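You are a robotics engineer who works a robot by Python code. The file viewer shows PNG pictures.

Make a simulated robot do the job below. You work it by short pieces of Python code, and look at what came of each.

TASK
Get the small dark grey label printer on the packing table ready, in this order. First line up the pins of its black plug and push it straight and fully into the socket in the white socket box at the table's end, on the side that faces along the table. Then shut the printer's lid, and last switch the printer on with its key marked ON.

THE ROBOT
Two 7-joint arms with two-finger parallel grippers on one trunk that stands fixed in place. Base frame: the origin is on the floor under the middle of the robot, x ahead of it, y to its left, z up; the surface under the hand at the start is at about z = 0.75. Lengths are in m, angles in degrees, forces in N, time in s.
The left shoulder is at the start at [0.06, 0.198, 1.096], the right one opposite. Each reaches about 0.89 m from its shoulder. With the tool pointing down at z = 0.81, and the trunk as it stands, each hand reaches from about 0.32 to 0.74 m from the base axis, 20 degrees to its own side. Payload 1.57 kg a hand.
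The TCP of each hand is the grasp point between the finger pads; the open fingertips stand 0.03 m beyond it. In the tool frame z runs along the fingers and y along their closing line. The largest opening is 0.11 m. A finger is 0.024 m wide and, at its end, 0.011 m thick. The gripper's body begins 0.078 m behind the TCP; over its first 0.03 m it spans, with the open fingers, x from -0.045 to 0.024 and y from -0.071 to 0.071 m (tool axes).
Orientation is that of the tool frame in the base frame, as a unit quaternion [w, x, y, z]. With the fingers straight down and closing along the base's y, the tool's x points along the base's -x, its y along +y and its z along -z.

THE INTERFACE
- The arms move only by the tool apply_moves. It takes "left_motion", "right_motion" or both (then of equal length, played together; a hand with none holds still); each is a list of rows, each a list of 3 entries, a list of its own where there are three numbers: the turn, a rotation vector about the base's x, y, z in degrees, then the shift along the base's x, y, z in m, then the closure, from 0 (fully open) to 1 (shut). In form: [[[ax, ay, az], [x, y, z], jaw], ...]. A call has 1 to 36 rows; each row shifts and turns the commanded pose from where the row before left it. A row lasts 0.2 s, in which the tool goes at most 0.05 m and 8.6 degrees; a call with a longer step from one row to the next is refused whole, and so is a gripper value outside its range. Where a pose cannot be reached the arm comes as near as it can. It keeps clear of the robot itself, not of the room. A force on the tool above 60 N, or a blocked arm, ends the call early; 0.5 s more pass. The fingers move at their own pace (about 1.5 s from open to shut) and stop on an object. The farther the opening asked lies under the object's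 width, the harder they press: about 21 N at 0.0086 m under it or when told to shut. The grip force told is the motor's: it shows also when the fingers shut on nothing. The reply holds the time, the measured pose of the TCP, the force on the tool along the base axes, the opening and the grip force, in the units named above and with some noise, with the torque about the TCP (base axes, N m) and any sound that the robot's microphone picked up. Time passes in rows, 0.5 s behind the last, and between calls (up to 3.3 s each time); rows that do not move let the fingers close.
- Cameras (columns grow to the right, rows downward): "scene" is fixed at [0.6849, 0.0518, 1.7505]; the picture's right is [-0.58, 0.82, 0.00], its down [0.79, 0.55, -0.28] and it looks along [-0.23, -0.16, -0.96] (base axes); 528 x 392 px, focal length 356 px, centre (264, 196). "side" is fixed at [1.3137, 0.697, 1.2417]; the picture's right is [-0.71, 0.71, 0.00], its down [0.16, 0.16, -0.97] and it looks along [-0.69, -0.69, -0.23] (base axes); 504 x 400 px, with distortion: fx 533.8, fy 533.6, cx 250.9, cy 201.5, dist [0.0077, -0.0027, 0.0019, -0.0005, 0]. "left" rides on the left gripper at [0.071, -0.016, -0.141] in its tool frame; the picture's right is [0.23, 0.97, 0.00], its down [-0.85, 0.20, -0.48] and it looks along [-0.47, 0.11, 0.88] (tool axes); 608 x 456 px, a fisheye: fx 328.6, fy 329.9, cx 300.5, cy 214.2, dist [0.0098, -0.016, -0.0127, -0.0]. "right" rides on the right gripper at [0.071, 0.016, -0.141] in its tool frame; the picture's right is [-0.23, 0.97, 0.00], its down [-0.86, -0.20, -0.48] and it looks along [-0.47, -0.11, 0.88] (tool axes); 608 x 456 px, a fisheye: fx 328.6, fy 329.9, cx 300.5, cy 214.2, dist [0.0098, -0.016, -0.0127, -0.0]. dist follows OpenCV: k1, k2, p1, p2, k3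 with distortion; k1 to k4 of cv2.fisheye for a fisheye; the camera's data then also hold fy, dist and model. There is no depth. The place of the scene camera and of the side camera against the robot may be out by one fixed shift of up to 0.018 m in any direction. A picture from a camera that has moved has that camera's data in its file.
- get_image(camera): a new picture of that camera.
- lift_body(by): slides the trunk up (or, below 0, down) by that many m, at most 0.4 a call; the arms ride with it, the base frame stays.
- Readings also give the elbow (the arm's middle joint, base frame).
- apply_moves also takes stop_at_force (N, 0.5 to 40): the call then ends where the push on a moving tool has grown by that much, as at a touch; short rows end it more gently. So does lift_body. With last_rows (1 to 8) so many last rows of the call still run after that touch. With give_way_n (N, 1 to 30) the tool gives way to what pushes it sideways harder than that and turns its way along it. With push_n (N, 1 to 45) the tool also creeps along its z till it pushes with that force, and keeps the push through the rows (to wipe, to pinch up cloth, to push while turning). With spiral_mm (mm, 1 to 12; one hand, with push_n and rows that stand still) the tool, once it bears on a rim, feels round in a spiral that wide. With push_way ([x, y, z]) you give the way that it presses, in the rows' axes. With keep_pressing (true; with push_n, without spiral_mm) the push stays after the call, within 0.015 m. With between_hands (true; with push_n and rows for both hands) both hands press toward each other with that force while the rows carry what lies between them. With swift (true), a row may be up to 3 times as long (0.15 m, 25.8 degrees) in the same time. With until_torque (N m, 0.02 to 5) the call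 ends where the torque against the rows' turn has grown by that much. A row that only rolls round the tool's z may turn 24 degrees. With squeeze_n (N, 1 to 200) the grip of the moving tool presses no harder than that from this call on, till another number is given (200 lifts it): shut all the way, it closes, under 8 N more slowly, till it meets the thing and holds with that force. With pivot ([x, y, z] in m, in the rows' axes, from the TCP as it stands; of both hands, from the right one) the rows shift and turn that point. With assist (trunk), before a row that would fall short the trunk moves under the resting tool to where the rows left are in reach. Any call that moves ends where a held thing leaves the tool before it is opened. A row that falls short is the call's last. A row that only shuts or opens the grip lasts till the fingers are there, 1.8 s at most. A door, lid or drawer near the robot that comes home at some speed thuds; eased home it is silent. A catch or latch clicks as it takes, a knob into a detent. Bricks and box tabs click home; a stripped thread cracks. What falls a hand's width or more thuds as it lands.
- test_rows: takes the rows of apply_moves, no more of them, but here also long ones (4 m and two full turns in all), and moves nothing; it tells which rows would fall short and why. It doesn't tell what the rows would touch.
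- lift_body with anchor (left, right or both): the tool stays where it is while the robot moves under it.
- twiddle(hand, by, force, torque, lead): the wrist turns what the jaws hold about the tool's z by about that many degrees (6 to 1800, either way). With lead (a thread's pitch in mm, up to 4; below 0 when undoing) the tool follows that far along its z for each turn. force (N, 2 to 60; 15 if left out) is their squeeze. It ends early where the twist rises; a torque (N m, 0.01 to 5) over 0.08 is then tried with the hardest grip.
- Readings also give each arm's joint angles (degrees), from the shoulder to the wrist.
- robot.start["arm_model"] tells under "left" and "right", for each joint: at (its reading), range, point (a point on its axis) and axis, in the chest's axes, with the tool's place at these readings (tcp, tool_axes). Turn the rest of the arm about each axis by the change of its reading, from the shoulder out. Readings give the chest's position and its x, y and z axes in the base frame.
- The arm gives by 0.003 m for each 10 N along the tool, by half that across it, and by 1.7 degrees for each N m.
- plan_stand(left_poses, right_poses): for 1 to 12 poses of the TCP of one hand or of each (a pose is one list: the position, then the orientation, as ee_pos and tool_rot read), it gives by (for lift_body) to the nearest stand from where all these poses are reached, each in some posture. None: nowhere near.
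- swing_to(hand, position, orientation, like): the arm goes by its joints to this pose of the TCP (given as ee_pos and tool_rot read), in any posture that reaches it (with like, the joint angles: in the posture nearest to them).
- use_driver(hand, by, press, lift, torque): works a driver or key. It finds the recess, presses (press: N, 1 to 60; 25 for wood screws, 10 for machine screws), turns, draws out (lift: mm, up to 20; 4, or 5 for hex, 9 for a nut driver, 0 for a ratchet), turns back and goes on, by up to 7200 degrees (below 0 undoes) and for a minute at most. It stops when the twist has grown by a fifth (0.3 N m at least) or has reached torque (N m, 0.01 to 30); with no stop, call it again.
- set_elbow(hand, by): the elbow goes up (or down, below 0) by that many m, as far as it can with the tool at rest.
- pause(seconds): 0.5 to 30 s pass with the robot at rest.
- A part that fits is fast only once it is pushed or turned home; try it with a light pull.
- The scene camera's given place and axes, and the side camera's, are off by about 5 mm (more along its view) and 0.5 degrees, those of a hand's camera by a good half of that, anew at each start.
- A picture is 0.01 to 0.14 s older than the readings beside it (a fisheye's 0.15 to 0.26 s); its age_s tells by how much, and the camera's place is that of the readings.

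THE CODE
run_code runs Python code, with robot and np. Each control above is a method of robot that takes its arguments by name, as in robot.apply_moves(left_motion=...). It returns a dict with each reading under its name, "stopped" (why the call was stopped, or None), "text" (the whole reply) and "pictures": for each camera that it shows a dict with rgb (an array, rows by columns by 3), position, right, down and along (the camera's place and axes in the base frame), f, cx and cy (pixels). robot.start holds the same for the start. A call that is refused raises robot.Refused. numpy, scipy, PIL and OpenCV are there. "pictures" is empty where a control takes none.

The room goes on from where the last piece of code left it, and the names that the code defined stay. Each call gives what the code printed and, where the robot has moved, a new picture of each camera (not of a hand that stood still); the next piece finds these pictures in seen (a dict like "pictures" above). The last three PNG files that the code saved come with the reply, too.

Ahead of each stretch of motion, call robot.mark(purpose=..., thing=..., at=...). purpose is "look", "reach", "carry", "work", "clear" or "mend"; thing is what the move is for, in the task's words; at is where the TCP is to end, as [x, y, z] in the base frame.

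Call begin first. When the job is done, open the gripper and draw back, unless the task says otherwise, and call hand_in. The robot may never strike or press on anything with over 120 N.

Request:
begin()

```text
The code runs in /workdir/runs/start0.
time_s: 0.0
left_ee_pos: [0.5203, 0.1168, 1.1122]
left_tool_rot: [-0.001, 0.0, 1.0, 0.0]
left_force: [-0.3, 0.0, -0.3]
left_torque: [0.02, 0.02, -0.03]
left_opening: 0.11
left_finger_force: 0.0
left_joint angles: [-42.6, 26.0, -31.4, 81.8, -6.4, 80.4, 14.7]
left_elbow: [0.1926, 0.1982, 1.3726]
right_ee_pos: [0.4193, -0.1971, 1.1465]
right_tool_rot: [0.004, 0.001, 1.0, 0.0]
right_force: [-0.6, 0.0, -0.9]
right_torque: [0.03, -0.01, 0.01]
right_opening: 0.11
right_finger_force: 0.0
right_joint angles: [82.1, -23.7, 80.3, 102.1, 3.3, 80.8, -2.9]
right_elbow: [0.0781, -0.1831, 1.4058]
trunk travel left (down, up): [-0.544, 0.046]
chest position: [0.0019, -0.0001, 1.0956]
chest axes: [[1.0, -0.0004, -0.0014], [0.0004, 1.0, 0.0001], [0.0014, -0.0001, 1.0]]
at 0 s; pictures: scene, right, left, side
```

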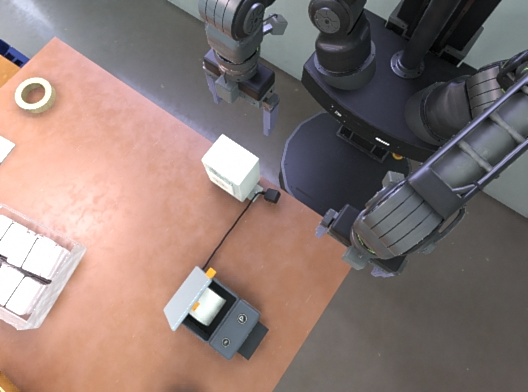

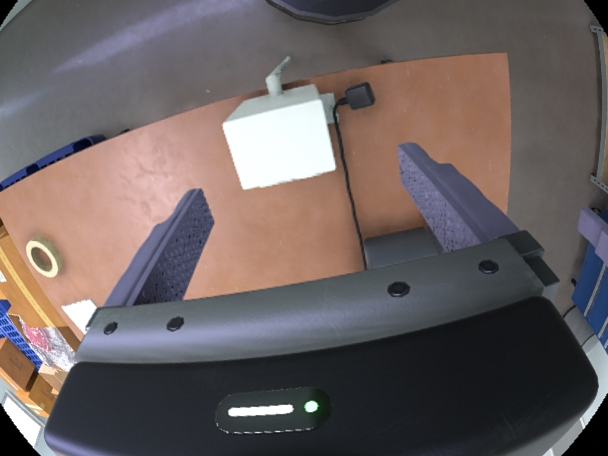

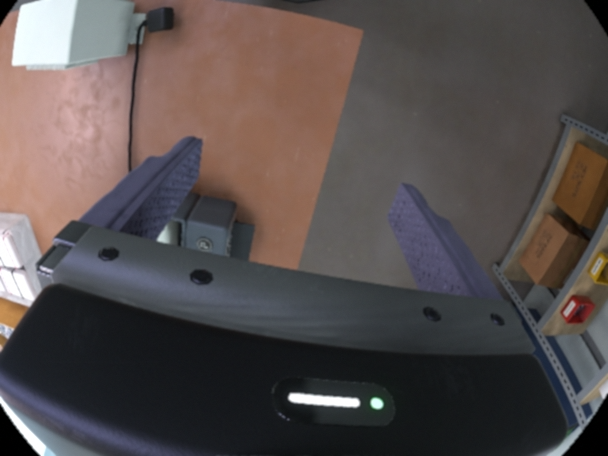

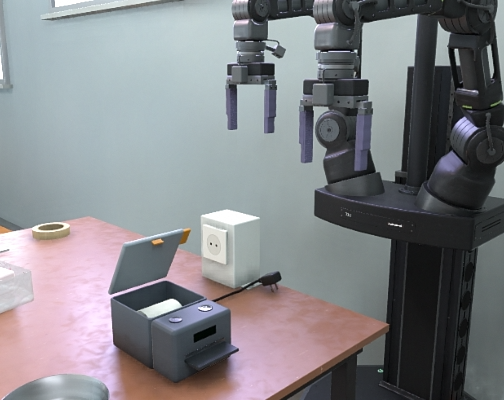

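```python
from PIL import Image
import cv2
S=robot.start
print(S.keys())
P=S['pictures']
for k,v in P.items():
    print(k,{a:b for a,b in v.items() if a!='rgb'})
def crop(p,box,s,name):
    im=Image.fromarray(p['rgb']).crop(box)
    im=im.resize((im.width*s,im.height*s),Image.BICUBIC); im.save(name)
crop(P['side'],(180,195,310,315),8,'a.png')
crop(P['scene'],(185,120,305,230),8,'b.png')
crop(P['right'],(210,40,400,200),5,'c.png')
print(S['arm_model'])
```

```text
dict_keys(['stopped', 'text', 'time_s', 'left_ee_pos', 'left_tool_rot', 'left_force', 'left_torque', 'left_opening', 'left_finger_force', 'left_joint angles', 'left_elbow', 'right_ee_pos', 'right_tool_rot', 'right_force', 'right_torque', 'right_opening', 'right_finger_force', 'right_joint angles', 'right_elbow', 'trunk travel left (down, up)', 'chest position', 'chest axes', 'pictures', 'arm_model'])
scene {'position': array([0.6849, 0.0518, 1.7505]), 'right': array([-0.5756,  0.8177,  0.    ]), 'down': array([ 0.7859,  0.5533, -0.2761]), 'along': array([-0.2257, -0.1589, -0.9611]), 'f': 356.0, 'cx': 264.0, 'cy': 196.0, 'age_s': 0.134}
right {'position': array([ 0.3478, -0.1799,  1.2868]), 'right': array([2.279e-01, 9.737e-01, 3.000e-04]), 'down': array([ 0.8518, -0.1995,  0.4843]), 'along': array([ 0.4715, -0.1101, -0.8749]), 'f': 328.6, 'cx': 300.5, 'cy': 214.2, 'fy': 329.9, 'dist': array([ 0.0098, -0.016 , -0.0127, -0.    ]), 'model': 'fisheye', 'age_s': 0.209}
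left {'position': array([0.4485, 0.0997, 1.2537]), 'right': array([-2.257e-01,  9.742e-01, -3.000e-04]), 'down': array([0.8561, 0.1984, 0.4773]), 'along': array([ 0.4651,  0.1074, -0.8787]), 'f': 328.6, 'cx': 300.5, 'cy': 214.2, 'fy': 329.9, 'dist': array([ 0.0098, -0.016 , -0.0127, -0.    ]), 'model': 'fisheye', 'age_s': 0.194}
side {'position': array([1.3137, 0.697 , 1.2417]), 'right': array([-0.7076,  0.7066,  0.    ]), 'down': array([ 0.1611,  0.1613, -0.9737]), 'along': array([-0.688, -0.689, -0.228]), 'f': 533.8, 'cx': 250.9, 'cy': 201.5, 'fy': 533.6, 'dist': array([ 0.0077, -0.0027,  0.0019, -0.0005,  0.    ]), 'model': 'radial', 'age_s': 0.109}
{'left': {'at': [-42.63, 25.98, -31.39, 81.84, -6.4, 80.35, 14.66], 'range': [[-129.0, 129.0], [-84.0, 118.0], [-147.0, 147.0], [2.0, 147.0], [-164.0, 164.0], [-81.0, 81.0], [-172.0, 172.0]], 'point': [[0.0587, 0.1435, -0.1503], [0.0585, 0.1985, 0.0003], [0.0881, 0.2013, 0.0878], [0.1904, 0.1984, 0.2809], [0.2995, 0.174, 0.2985], [0.5168, 0.1171, 0.2608], [0.5169, 0.1171, 0.1908]], 'axis': [[-0.0013, 0.343, 0.9394], [0.6777, 0.6911, -0.2514], [-0.321, -0.0296, -0.9466], [0.2339, 0.9661, -0.1095], [-0.954, 0.2498, 0.1658], [0.2534, 0.9674, 0.0004], [-0.0019, 0.0001, 1.0]], 'slides': [False, False, False, False, False, False, False], 'tcp': [0.5172, 0.1171, 0.0178], 'tool_axes': [[-1.0, 0.0002, -0.0019], [0.0002, 1.0, -0.0001], [0.0019, -0.0001, -1.0]]}, 'right': {'at': [82.08, -23.65, 80.28, 102.1, 3.33, 80.79, -2.93], 'range': [[-129.0, 129.0], [-84.0, 118.0], [-147.0, 147.0], [2.0, 147.0], [-164.0, 164.0], [-81.0, 81.0], [-172.0, 172.0]], 'point': [[0.0587, -0.1434, -0.1502], [0.0585, -0.1983, 0.0003], [0.0532, -0.1928, 0.0924], [0.077, -0.1815, 0.3094], [0.1884, -0.1852, 0.3288], [0.4133, -0.1968, 0.2944], [0.4139, -0.1968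, 0.2244]], 'axis': [[0.0013, 0.3428, -0.9394], [0.9904, 0.1294, 0.0486], [-0.0567, 0.0593, 0.9966], [0.043, 0.9975, -0.0569], [0.9872, -0.0512, -0.1511], [0.0518, 0.9987, 0.0006], [0.0092, 0.0001, -1.0]], 'slides': [False, False, False, False, False, False, False], 'tcp': [0.4155, -0.1968, 0.0514], 'tool_axes': [[-1.0, 0.0007, -0.0092], [0.0007, 1.0, 0.0001], [0.0092, 0.0001, -1.0]]}}
at 0 s; pictures: a.png, b.png, c.png
```

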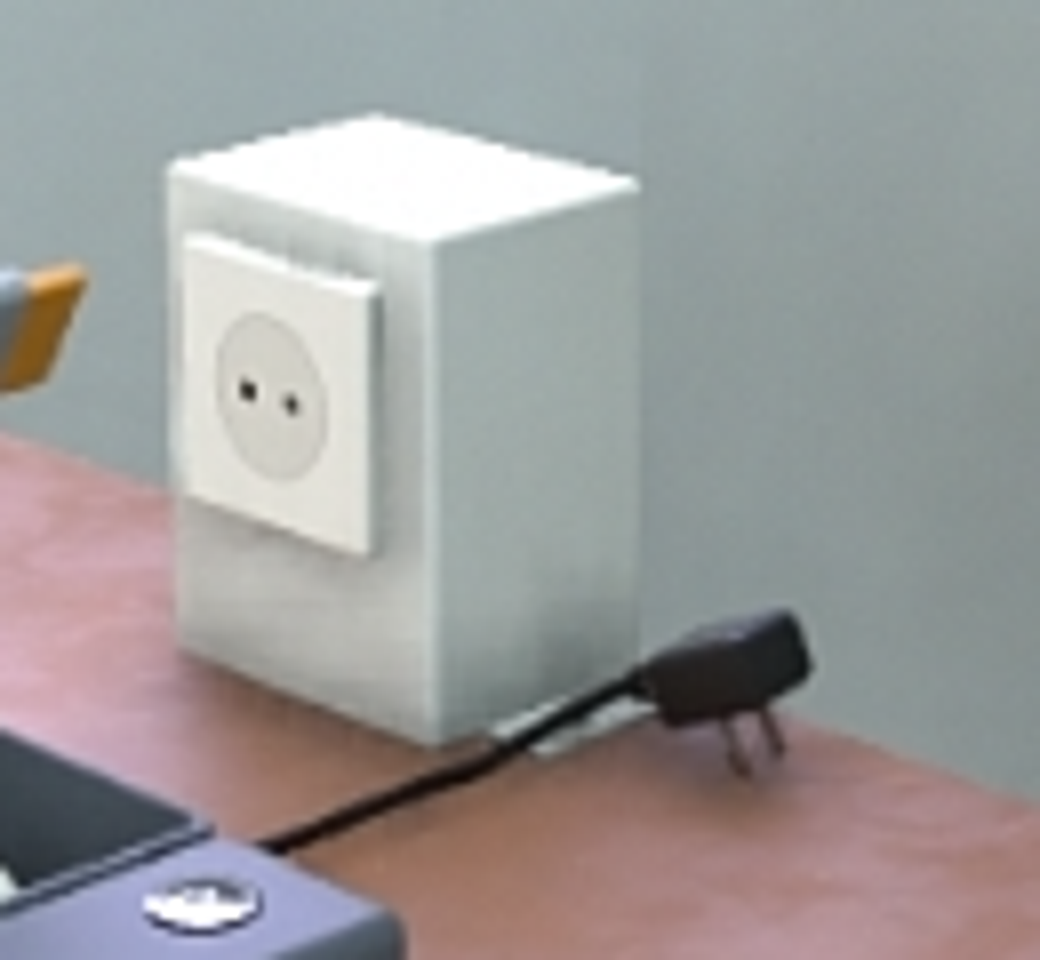

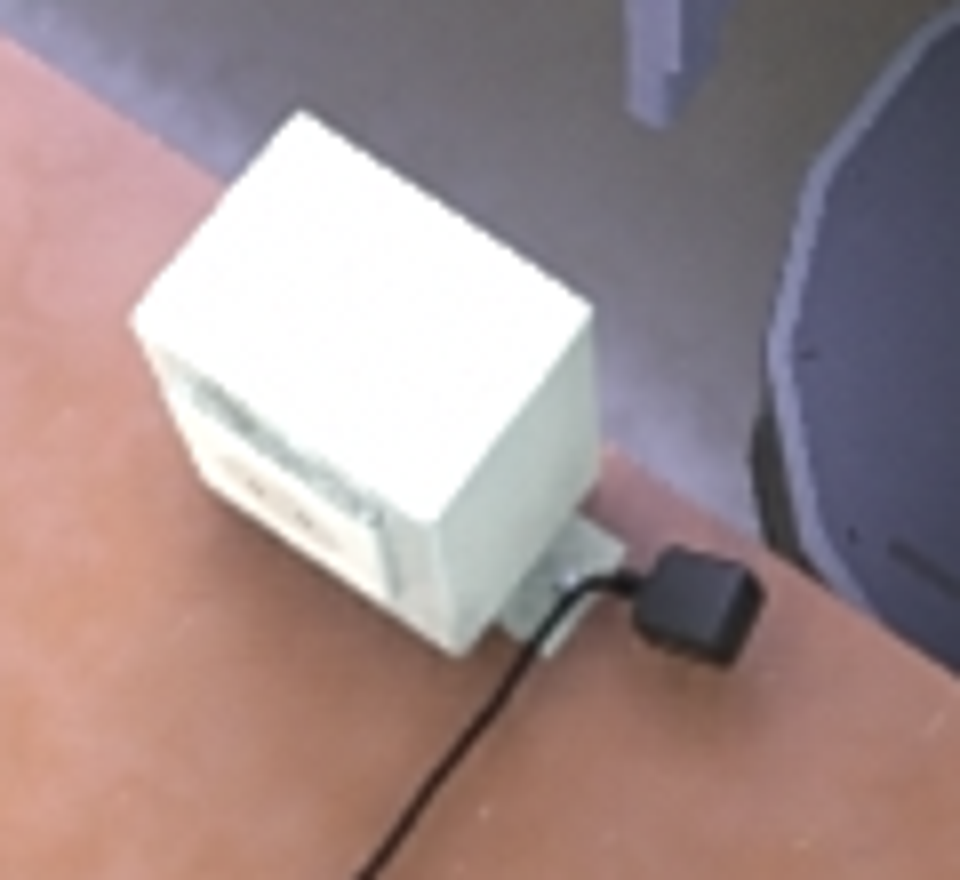

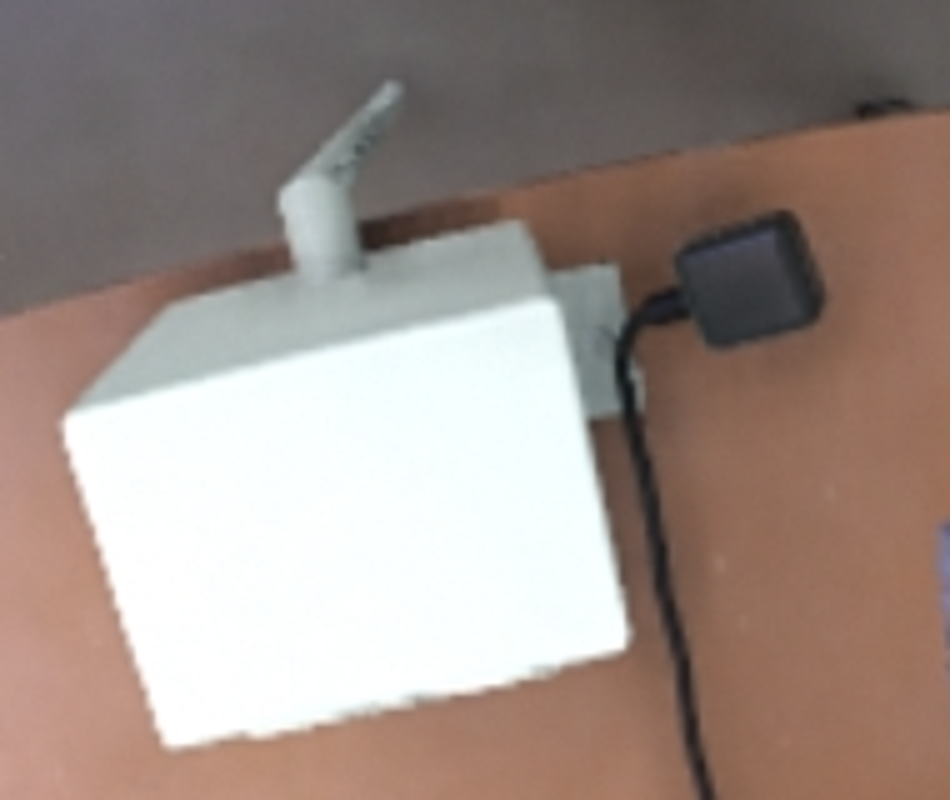

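```python
from scipy.spatial.transform import Rotation as Rot
def img(cam,n=1):
    ps=[robot.get_image(camera=cam) for _ in range(n)]
    ps=[p['pictures'][cam] for p in ps]
    p=dict(ps[-1]); p['rgb']=np.clip(np.mean([q['rgb'].astype(float) for q in ps],0)+.5,0,255).astype(np.uint8)
    for k in ('position','right','down','along'): p[k]=np.mean([q[k] for q in ps],0)
    return p
def KD(p):
    K=np.array([[p['f'],0,p['cx']],[0,p.get('fy',p['f']),p['cy']],[0,0,1.]])
    return K,np.array(p.get('dist',np.zeros(5)),float)
def ray(p,uv):
    K,D=KD(p); a=np.array(uv,float).reshape(1,1,2)
    x=(cv2.fisheye.undistortPoints(a,K,D) if p.get('model')=='fisheye' else cv2.undistortPoints(a,K,D)).ravel()
    d=x[0]*p['right']+x[1]*p['down']+p['along']
    return np.array(p['position']),d/np.linalg.norm(d)
def proj(p,X):
    X=np.atleast_2d(np.array(X,float))-p['position']
    C=np.stack([X@p['right'],X@p['down'],X@p['along']],1)
    K,D=KD(p)
    if p.get('model')=='fisheye': u,_=cv2.fisheye.projectPoints(C.reshape(-1,1,3),np.zeros(3),np.zeros(3),K,D)
    else: u,_=cv2.projectPoints(C,np.zeros(3),np.zeros(3),K,D)
    return u.reshape(-1,2)
def tri(*obs):
    A=np.zeros((3,3));b=np.zeros(3);rs=[]
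    for p,uv in obs:
        o,d=ray(p,uv);M=np.eye(3)-np.outer(d,d);A+=M;b+=M@o;rs.append((o,M))
    X=np.linalg.solve(A,b)
    return X.round(4),[round(float(np.linalg.norm(M@(X-o))),4) for o,M in rs]
def onz(p,uv,z):
    o,d=ray(p,uv);return (o+d*(z-o[2])/d[2]).round(4)
def crop(p,box,s,name,gam=1.0,pts=None):
    a=(255*(p['rgb']/255.)**gam).astype(np.uint8)
    im=Image.fromarray(a).crop(box)
    im=np.array(im.resize((im.width*s,im.height*s),Image.BICUBIC))
    if pts is not None:
        for u in proj(p,pts):
            cv2.circle(im,(int(round((u[0]+.5-box[0])*s)),int(round((u[1]+.5-box[1])*s))),3,(255,0,0),-1)
    Image.fromarray(im).save(name)
def un(box,s,xy): return (box[0]+xy[0]/s-.5, box[1]+xy[1]/s-.5)
r=robot.get_image(camera='side');print(r['text'])
A={c:img(c,6) for c in ('scene','side','left','right')}
print(robot.get_image(camera='side')['text'])
crop(A['side'],(235,255,300,305),16,'a.png',.6)
crop(A['scene'],(240,170,295,220),18,'b.png',.6)
crop(A['right'],(325,68,390,125),16,'c.png',.6)
```

```text
taken
taken
at 0 s; pictures: a.png, b.png, c.png
```

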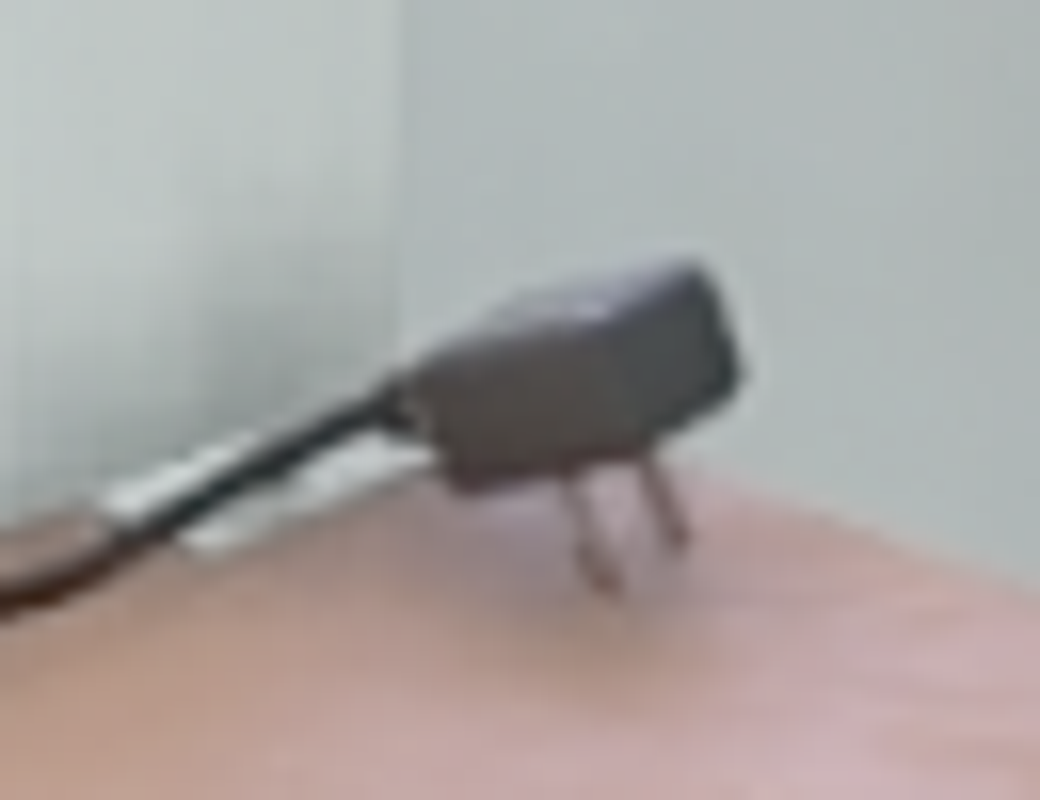

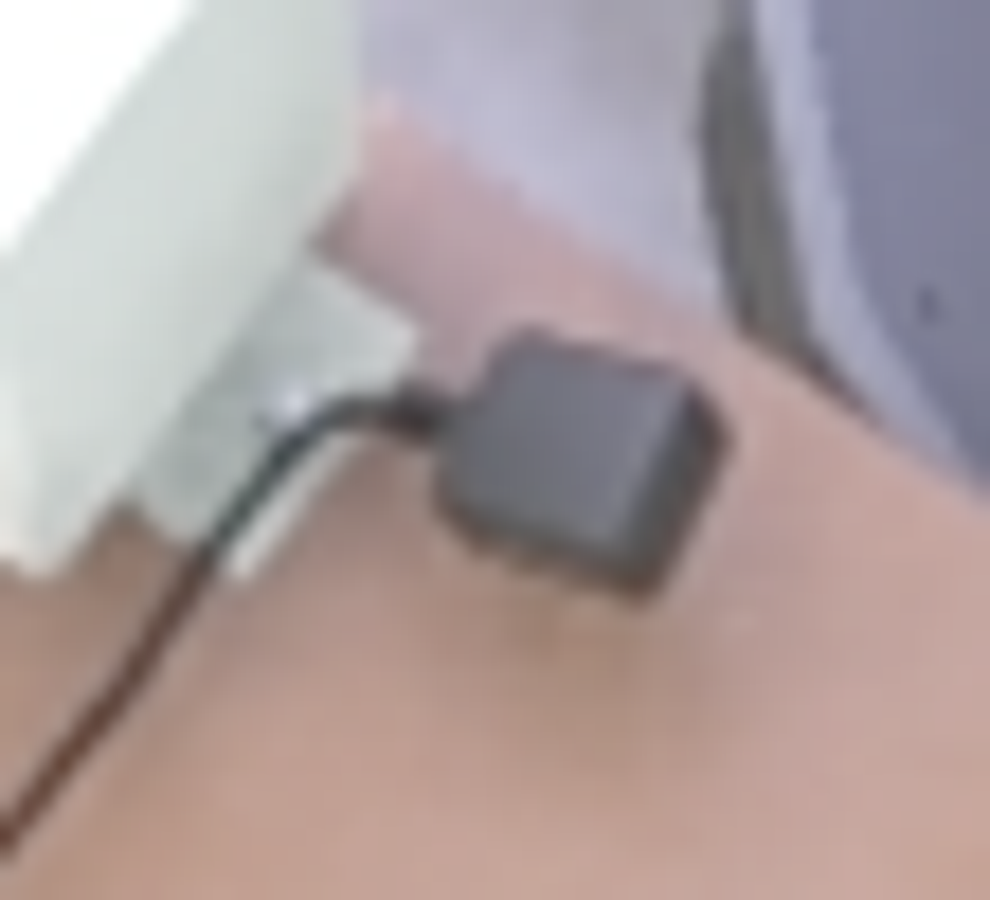

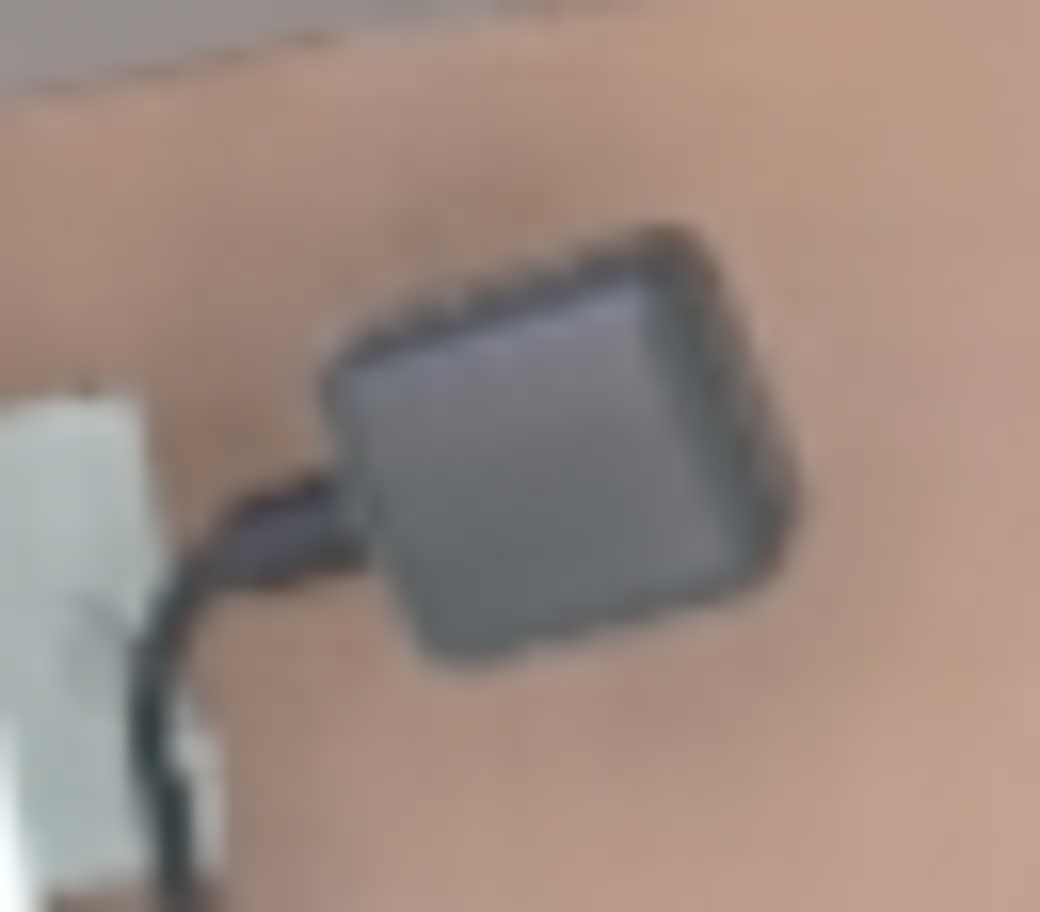

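```python
crop(A['left'],(0,0,200,90),6,'a.png',.7)
crop(A['scene'],(155,255,280,370),8,'b.png',.7)
crop(A['side'],(100,220,250,390),6,'c.png',.7)
```

```text
at 0 s; pictures: a.png, b.png, c.png
```

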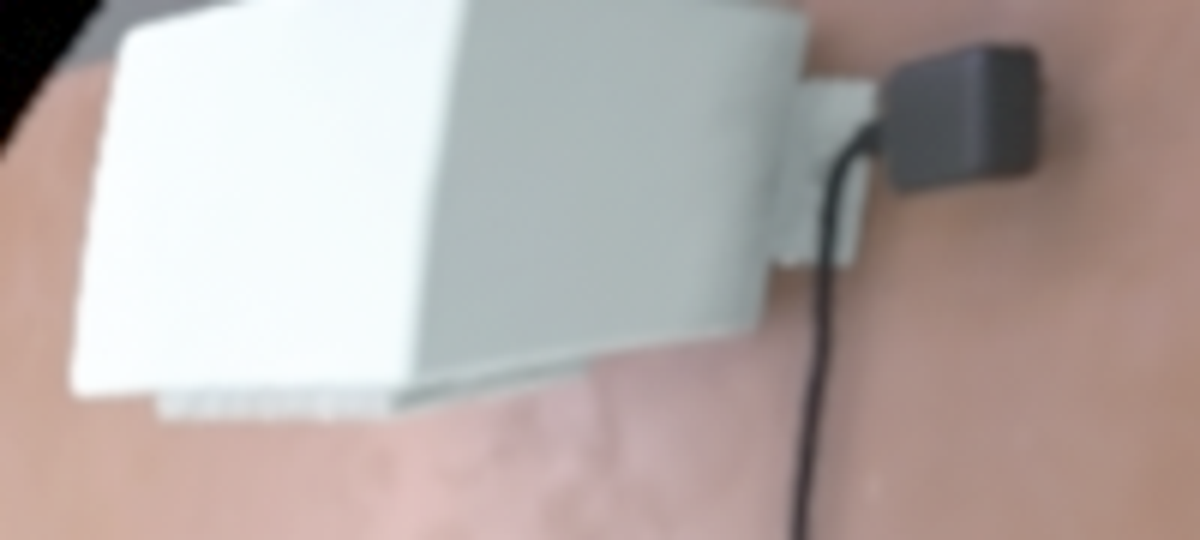

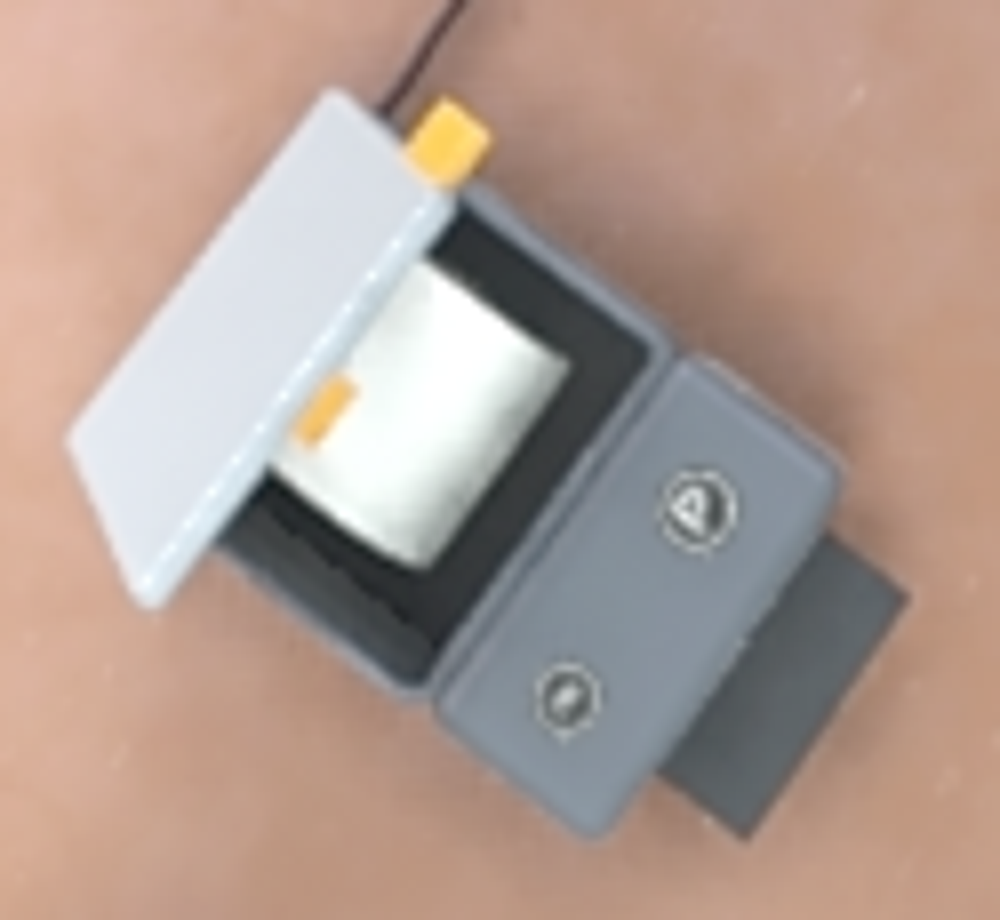

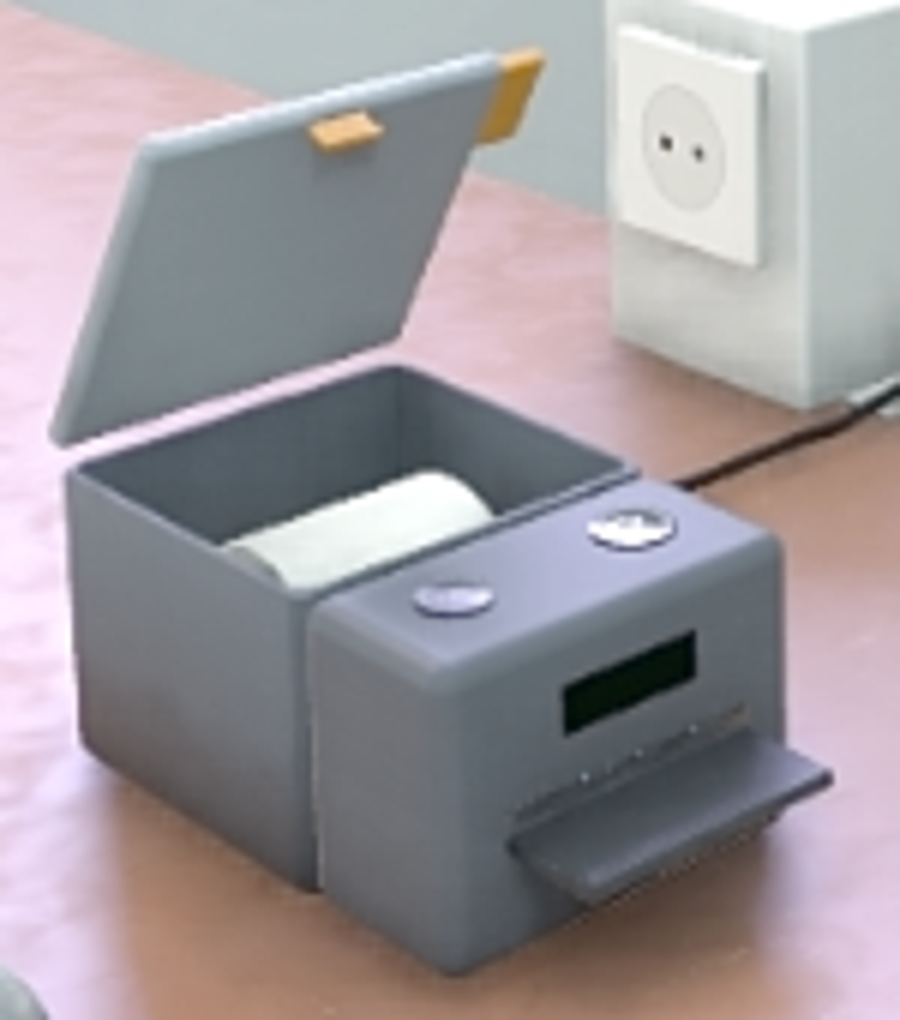

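```python
from scipy.optimize import least_squares
sd=lambda *xy:('side',un((180,195),8,xy)); sc=lambda *xy:('scene',un((185,120),8,xy)); rg=lambda *xy:('right',un((210,40),5,xy)); lf=lambda *xy:('left',un((0,0),6,xy))
sd2=lambda *xy:('side',un((100,220),6,xy)); sc2=lambda *xy:('scene',un((155,255),8,xy))
O={'FL':[sd(168,165),sc(130,318),rg(165,750),lf(70,394)],
'FR':[sd(432,243),sc(432,524),rg(632,648),lf(412,380)],
'BR':[sd(641,184),sc(595,308),rg(552,294)],
'BL':[sd(378,114),sc(301,109),rg(63,418),lf(125,30)],
'FRb':[sd(435,748),sc(459,660),lf(757,325)],
'fl1':[('scene',un((240,170),18,(425,330))),('right',un((325,68),16,(140,398))),lf(880,80)],
'fl2':[('scene',un((240,170),18,(238,590))),('right',un((325,68),16,(225,875))),lf(853,265)],
'plTL':[sd(185,238),lf(157,418)],'plTR':[sd(370,292),lf(392,414)],'plBR':[sd(370,557),sc(385,600),lf(588,374)],
'h1':[sd(247,390),sc(257,487)],'h2':[sd(291,404),sc(303,519)],
'k1':[sd2(631,526),sc2(699,511)],'k2':[sd2(453,597),sc2(567,698)],
'tray1':[sd2(833,772),sc2(911,598)],'tray2':[sd2(585,892),sc2(748,843)],
'tab':[sd2(543,48),sc2(494,137)],'lidF':[sd2(140,145),sc2(148,610)],'lidH':[sd2(52,436),sc2(66,440)],
'catch':[sd2(352,138),sc2(333,415)],
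'tc':[('right',(507,53)),('left',(362.5,30.5)),('side',(389,324))]}
for k,o in O.items(): print(k,*tri(*[(A[c],u) for c,u in o]))
def adj(p,v):
    q=dict(p);R=Rot.from_rotvec(v[3:6]);q['position']=p['position']+v[:3]
    for k in('right','down','along'):q[k]=R.apply(p[k])
    return q
def BA(A,O,sig=.5):
    cams=list(A);names=list(O)
    X0=np.concatenate([np.zeros(6*len(cams))]+[tri(*[(A[c],u) for c,u in O[k]])[0] for k in names])
    def f(x):
        C={c:adj(A[c],x[6*i:6*i+6]) for i,c in enumerate(cams)};Pt=x[6*len(cams):].reshape(-1,3);r=[]
        for i,c in enumerate(cams):
            fx=c in('scene','side')
            r+=list(x[6*i:6*i+3]/(.009 if fx else .002))+list(x[6*i+3:6*i+6]/np.radians(.4 if fx else .25))
        for k,X in zip(names,Pt):
            for c,u in O[k]: r+=list((proj(C[c],X)[0]-u)/sig)
        return np.array(r)
    s=least_squares(f,X0,x_scale=.01);x=s.x
    print('cost',s.cost,len(s.fun))
    for i,c in enumerate(cams):print(c,x[6*i:6*i+3].round(4),np.degrees(x[6*i+3:6*i+6]).round(2))
    return {c:x[6*i:6*i+6] for i,c in enumerate(cams)},dict(zip(names,x[6*len(cams):].reshape(-1,3)))
CV,PT=BA(A,O)
for k,v in PT.items():print(k,v.round(4))
C={c:adj(A[c],CV[c]) for c in A}
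crop(A['side'],(215,70,385,180),6,'a.png',.7)
crop(A['scene'],(195,60,295,145),10,'b.png',.7)
crop(A['left'],(160,190,270,270),10,'c.png',.7)
```

```text
FL [ 0.4987 -0.287   0.9106] [0.0056, 0.0125, 0.0038, 0.0084]
FR [ 0.4987 -0.168   0.9091] [0.0057, 0.0123, 0.0026, 0.0093]
BR [ 0.4128 -0.1666  0.9071] [0.0067, 0.0102, 0.0056]
BL [ 0.4103 -0.2857  0.9119] [0.0072, 0.0123, 0.0032, 0.0084]
FRb [ 0.4996 -0.167   0.7542] [0.006, 0.0121, 0.0111]
fl1 [ 0.4288 -0.1402  0.7593] [0.0122, 0.0053, 0.0082]
fl2 [ 0.4801 -0.1413  0.7535] [0.013, 0.0053, 0.0093]
plTL [ 0.5039 -0.2824  0.8884] [0.0006, 0.0006]
plTR [ 0.5032 -0.1987  0.8881] [0.0003, 0.0003]
plBR [ 0.508  -0.1866  0.811 ] [0.0052, 0.0099, 0.0091]
h1 [ 0.5164 -0.2287  0.8538] [0.0068, 0.0068]
h2 [ 0.5163 -0.2093  0.8539] [0.0065, 0.0065]
k1 [0.7568 0.0321 0.8503] [0.0047, 0.0047]
k2 [0.8211 0.0315 0.8494] [0.0042, 0.0042]
tray1 [0.7431 0.1013 0.7936] [0.0041, 0.0041]
tray2 [0.8313 0.1005 0.7925] [0.005, 0.005]
tab [ 0.7036 -0.0687  0.9629] [0.0059, 0.0059]
lidF [ 0.8506 -0.0681  0.9638] [0.0049, 0.0049]
lidH [ 0.8487 -0.1338  0.8559] [0.0036, 0.0036]
catch [ 0.7854 -0.0598  0.9534] [0.0041, 0.0041]
tc [0.3995 0.1831 0.7497] [0.0038, 0.0041, 0.0021]
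cost 10.989326653809844 132
scene [-0.0022 -0.012   0.0017] [-0.25  0.22  0.15]
side [-0.0042 -0.0026  0.0014] [-0.3  -0.16 -0.28]
left [0.0012 0.0011 0.0002] [ 0.17 -0.18  0.06]
right [-0.0009 -0.0004 -0.0004] [-0.07  0.21  0.08]
FL [ 0.4957 -0.2903  0.9138]
FR [ 0.4954 -0.1715  0.9124]
BR [ 0.4073 -0.1726  0.9122]
BL [ 0.4075 -0.2891  0.9147]
FRb [ 0.496  -0.1726  0.7564]
fl1 [ 0.4269 -0.1463  0.757 ]
fl2 [ 0.4782 -0.1472  0.7523]
plTL [ 0.5055 -0.2712  0.8968]
plTR [ 0.5047 -0.1896  0.8961]
plBR [ 0.5048 -0.1912  0.8135]
h1 [ 0.5064 -0.2417  0.8548]
h2 [ 0.5062 -0.2223  0.8547]
k1 [0.7477 0.0195 0.8495]
k2 [0.8122 0.0187 0.8489]
tray1 [0.7336 0.0889 0.7912]
tray2 [0.8226 0.0873 0.7903]
tab [ 0.6946 -0.0807  0.9645]
lidF [ 0.8419 -0.0806  0.9661]
lidH [ 0.84   -0.1467  0.8576]
catch [ 0.7764 -0.0719  0.9553]
tc [0.3986 0.1837 0.7511]
at 0 s; pictures: a.png, b.png, c.png
```

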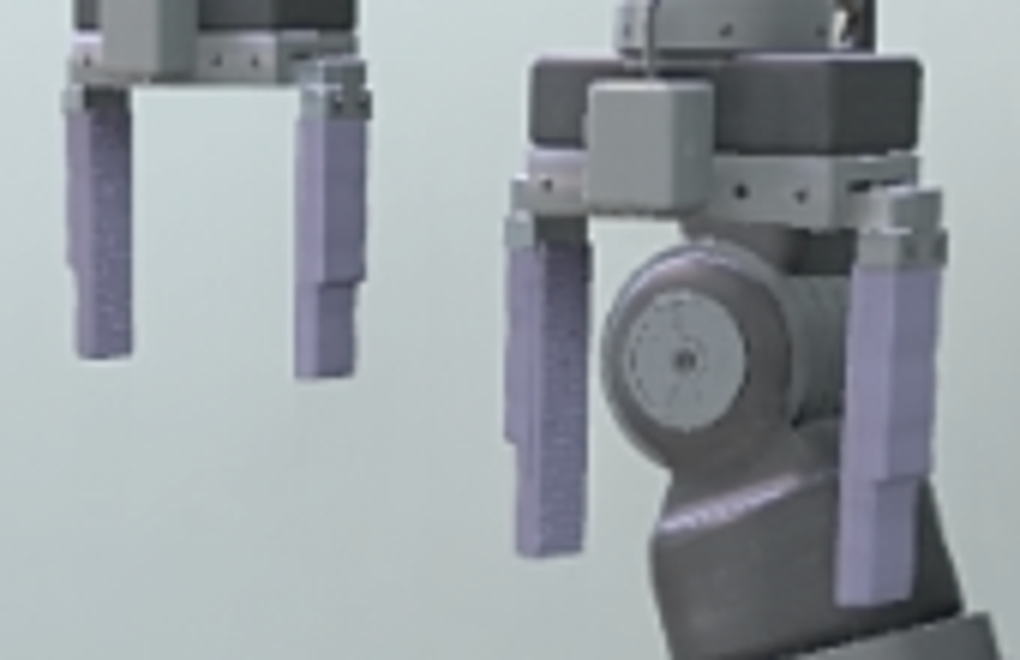

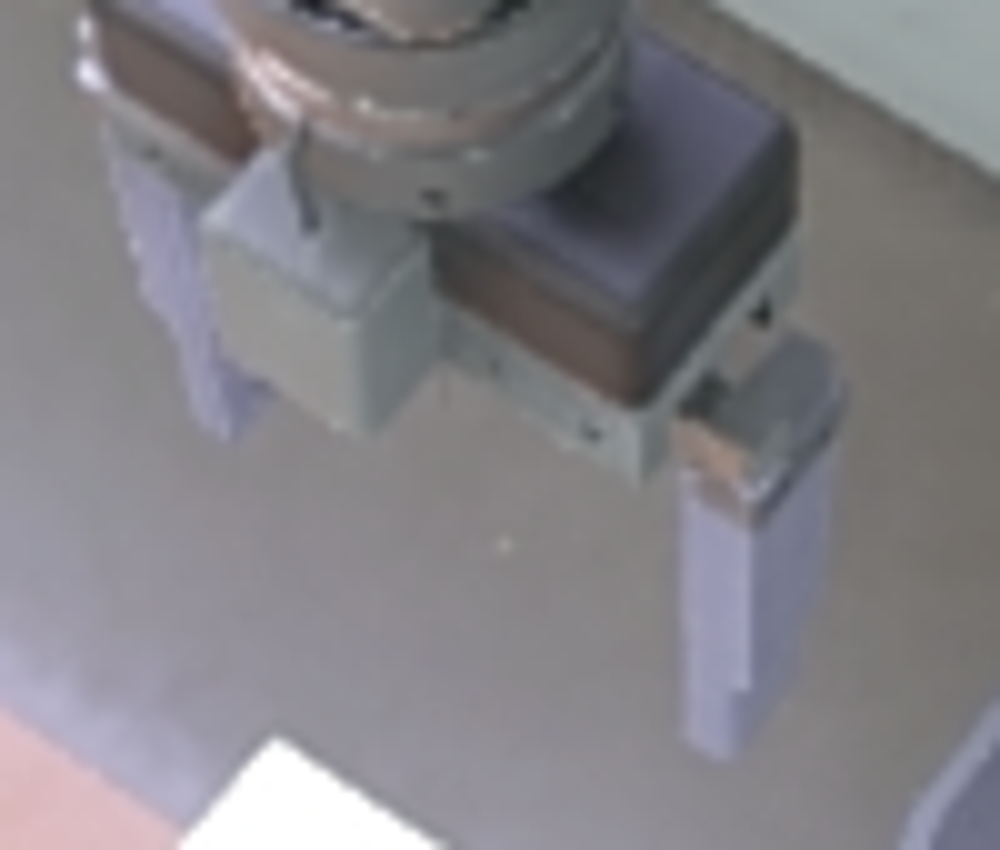

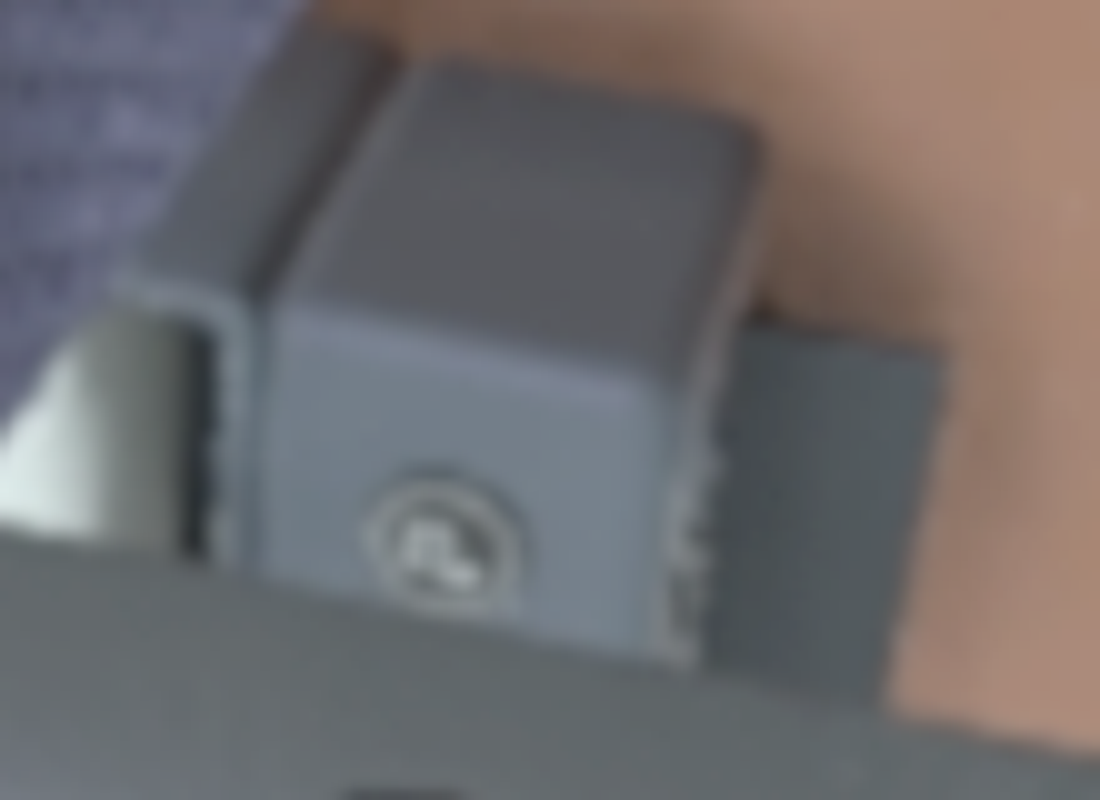

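```python
def Rq(q): return Rot.from_quat([q[1],q[2],q[3],q[0]])
def qR(R): q=R.as_quat();return [q[3],q[0],q[1],q[2]]
def tips(S,h):
    R=Rq(S[h+'_tool_rot']);p=np.array(S[h+'_ee_pos']);o=S[h+'_opening']/2
    return np.array([p+R.apply([x,s*y,.03]) for s in(-1,1) for y in (o,o+.011) for x in(-.012,.012)])
T=np.vstack([tips(S,'left'),tips(S,'right')])
crop(C['side'],(215,70,385,180),6,'a.png',.7,T)
crop(C['scene'],(195,60,400,290),5,'b.png',.7,T)
crop(C['right'],(150,120,450,240),4,'c.png',.7,tips(S,'right'))
```

```text
at 0 s; pictures: a.png, b.png, c.png
```

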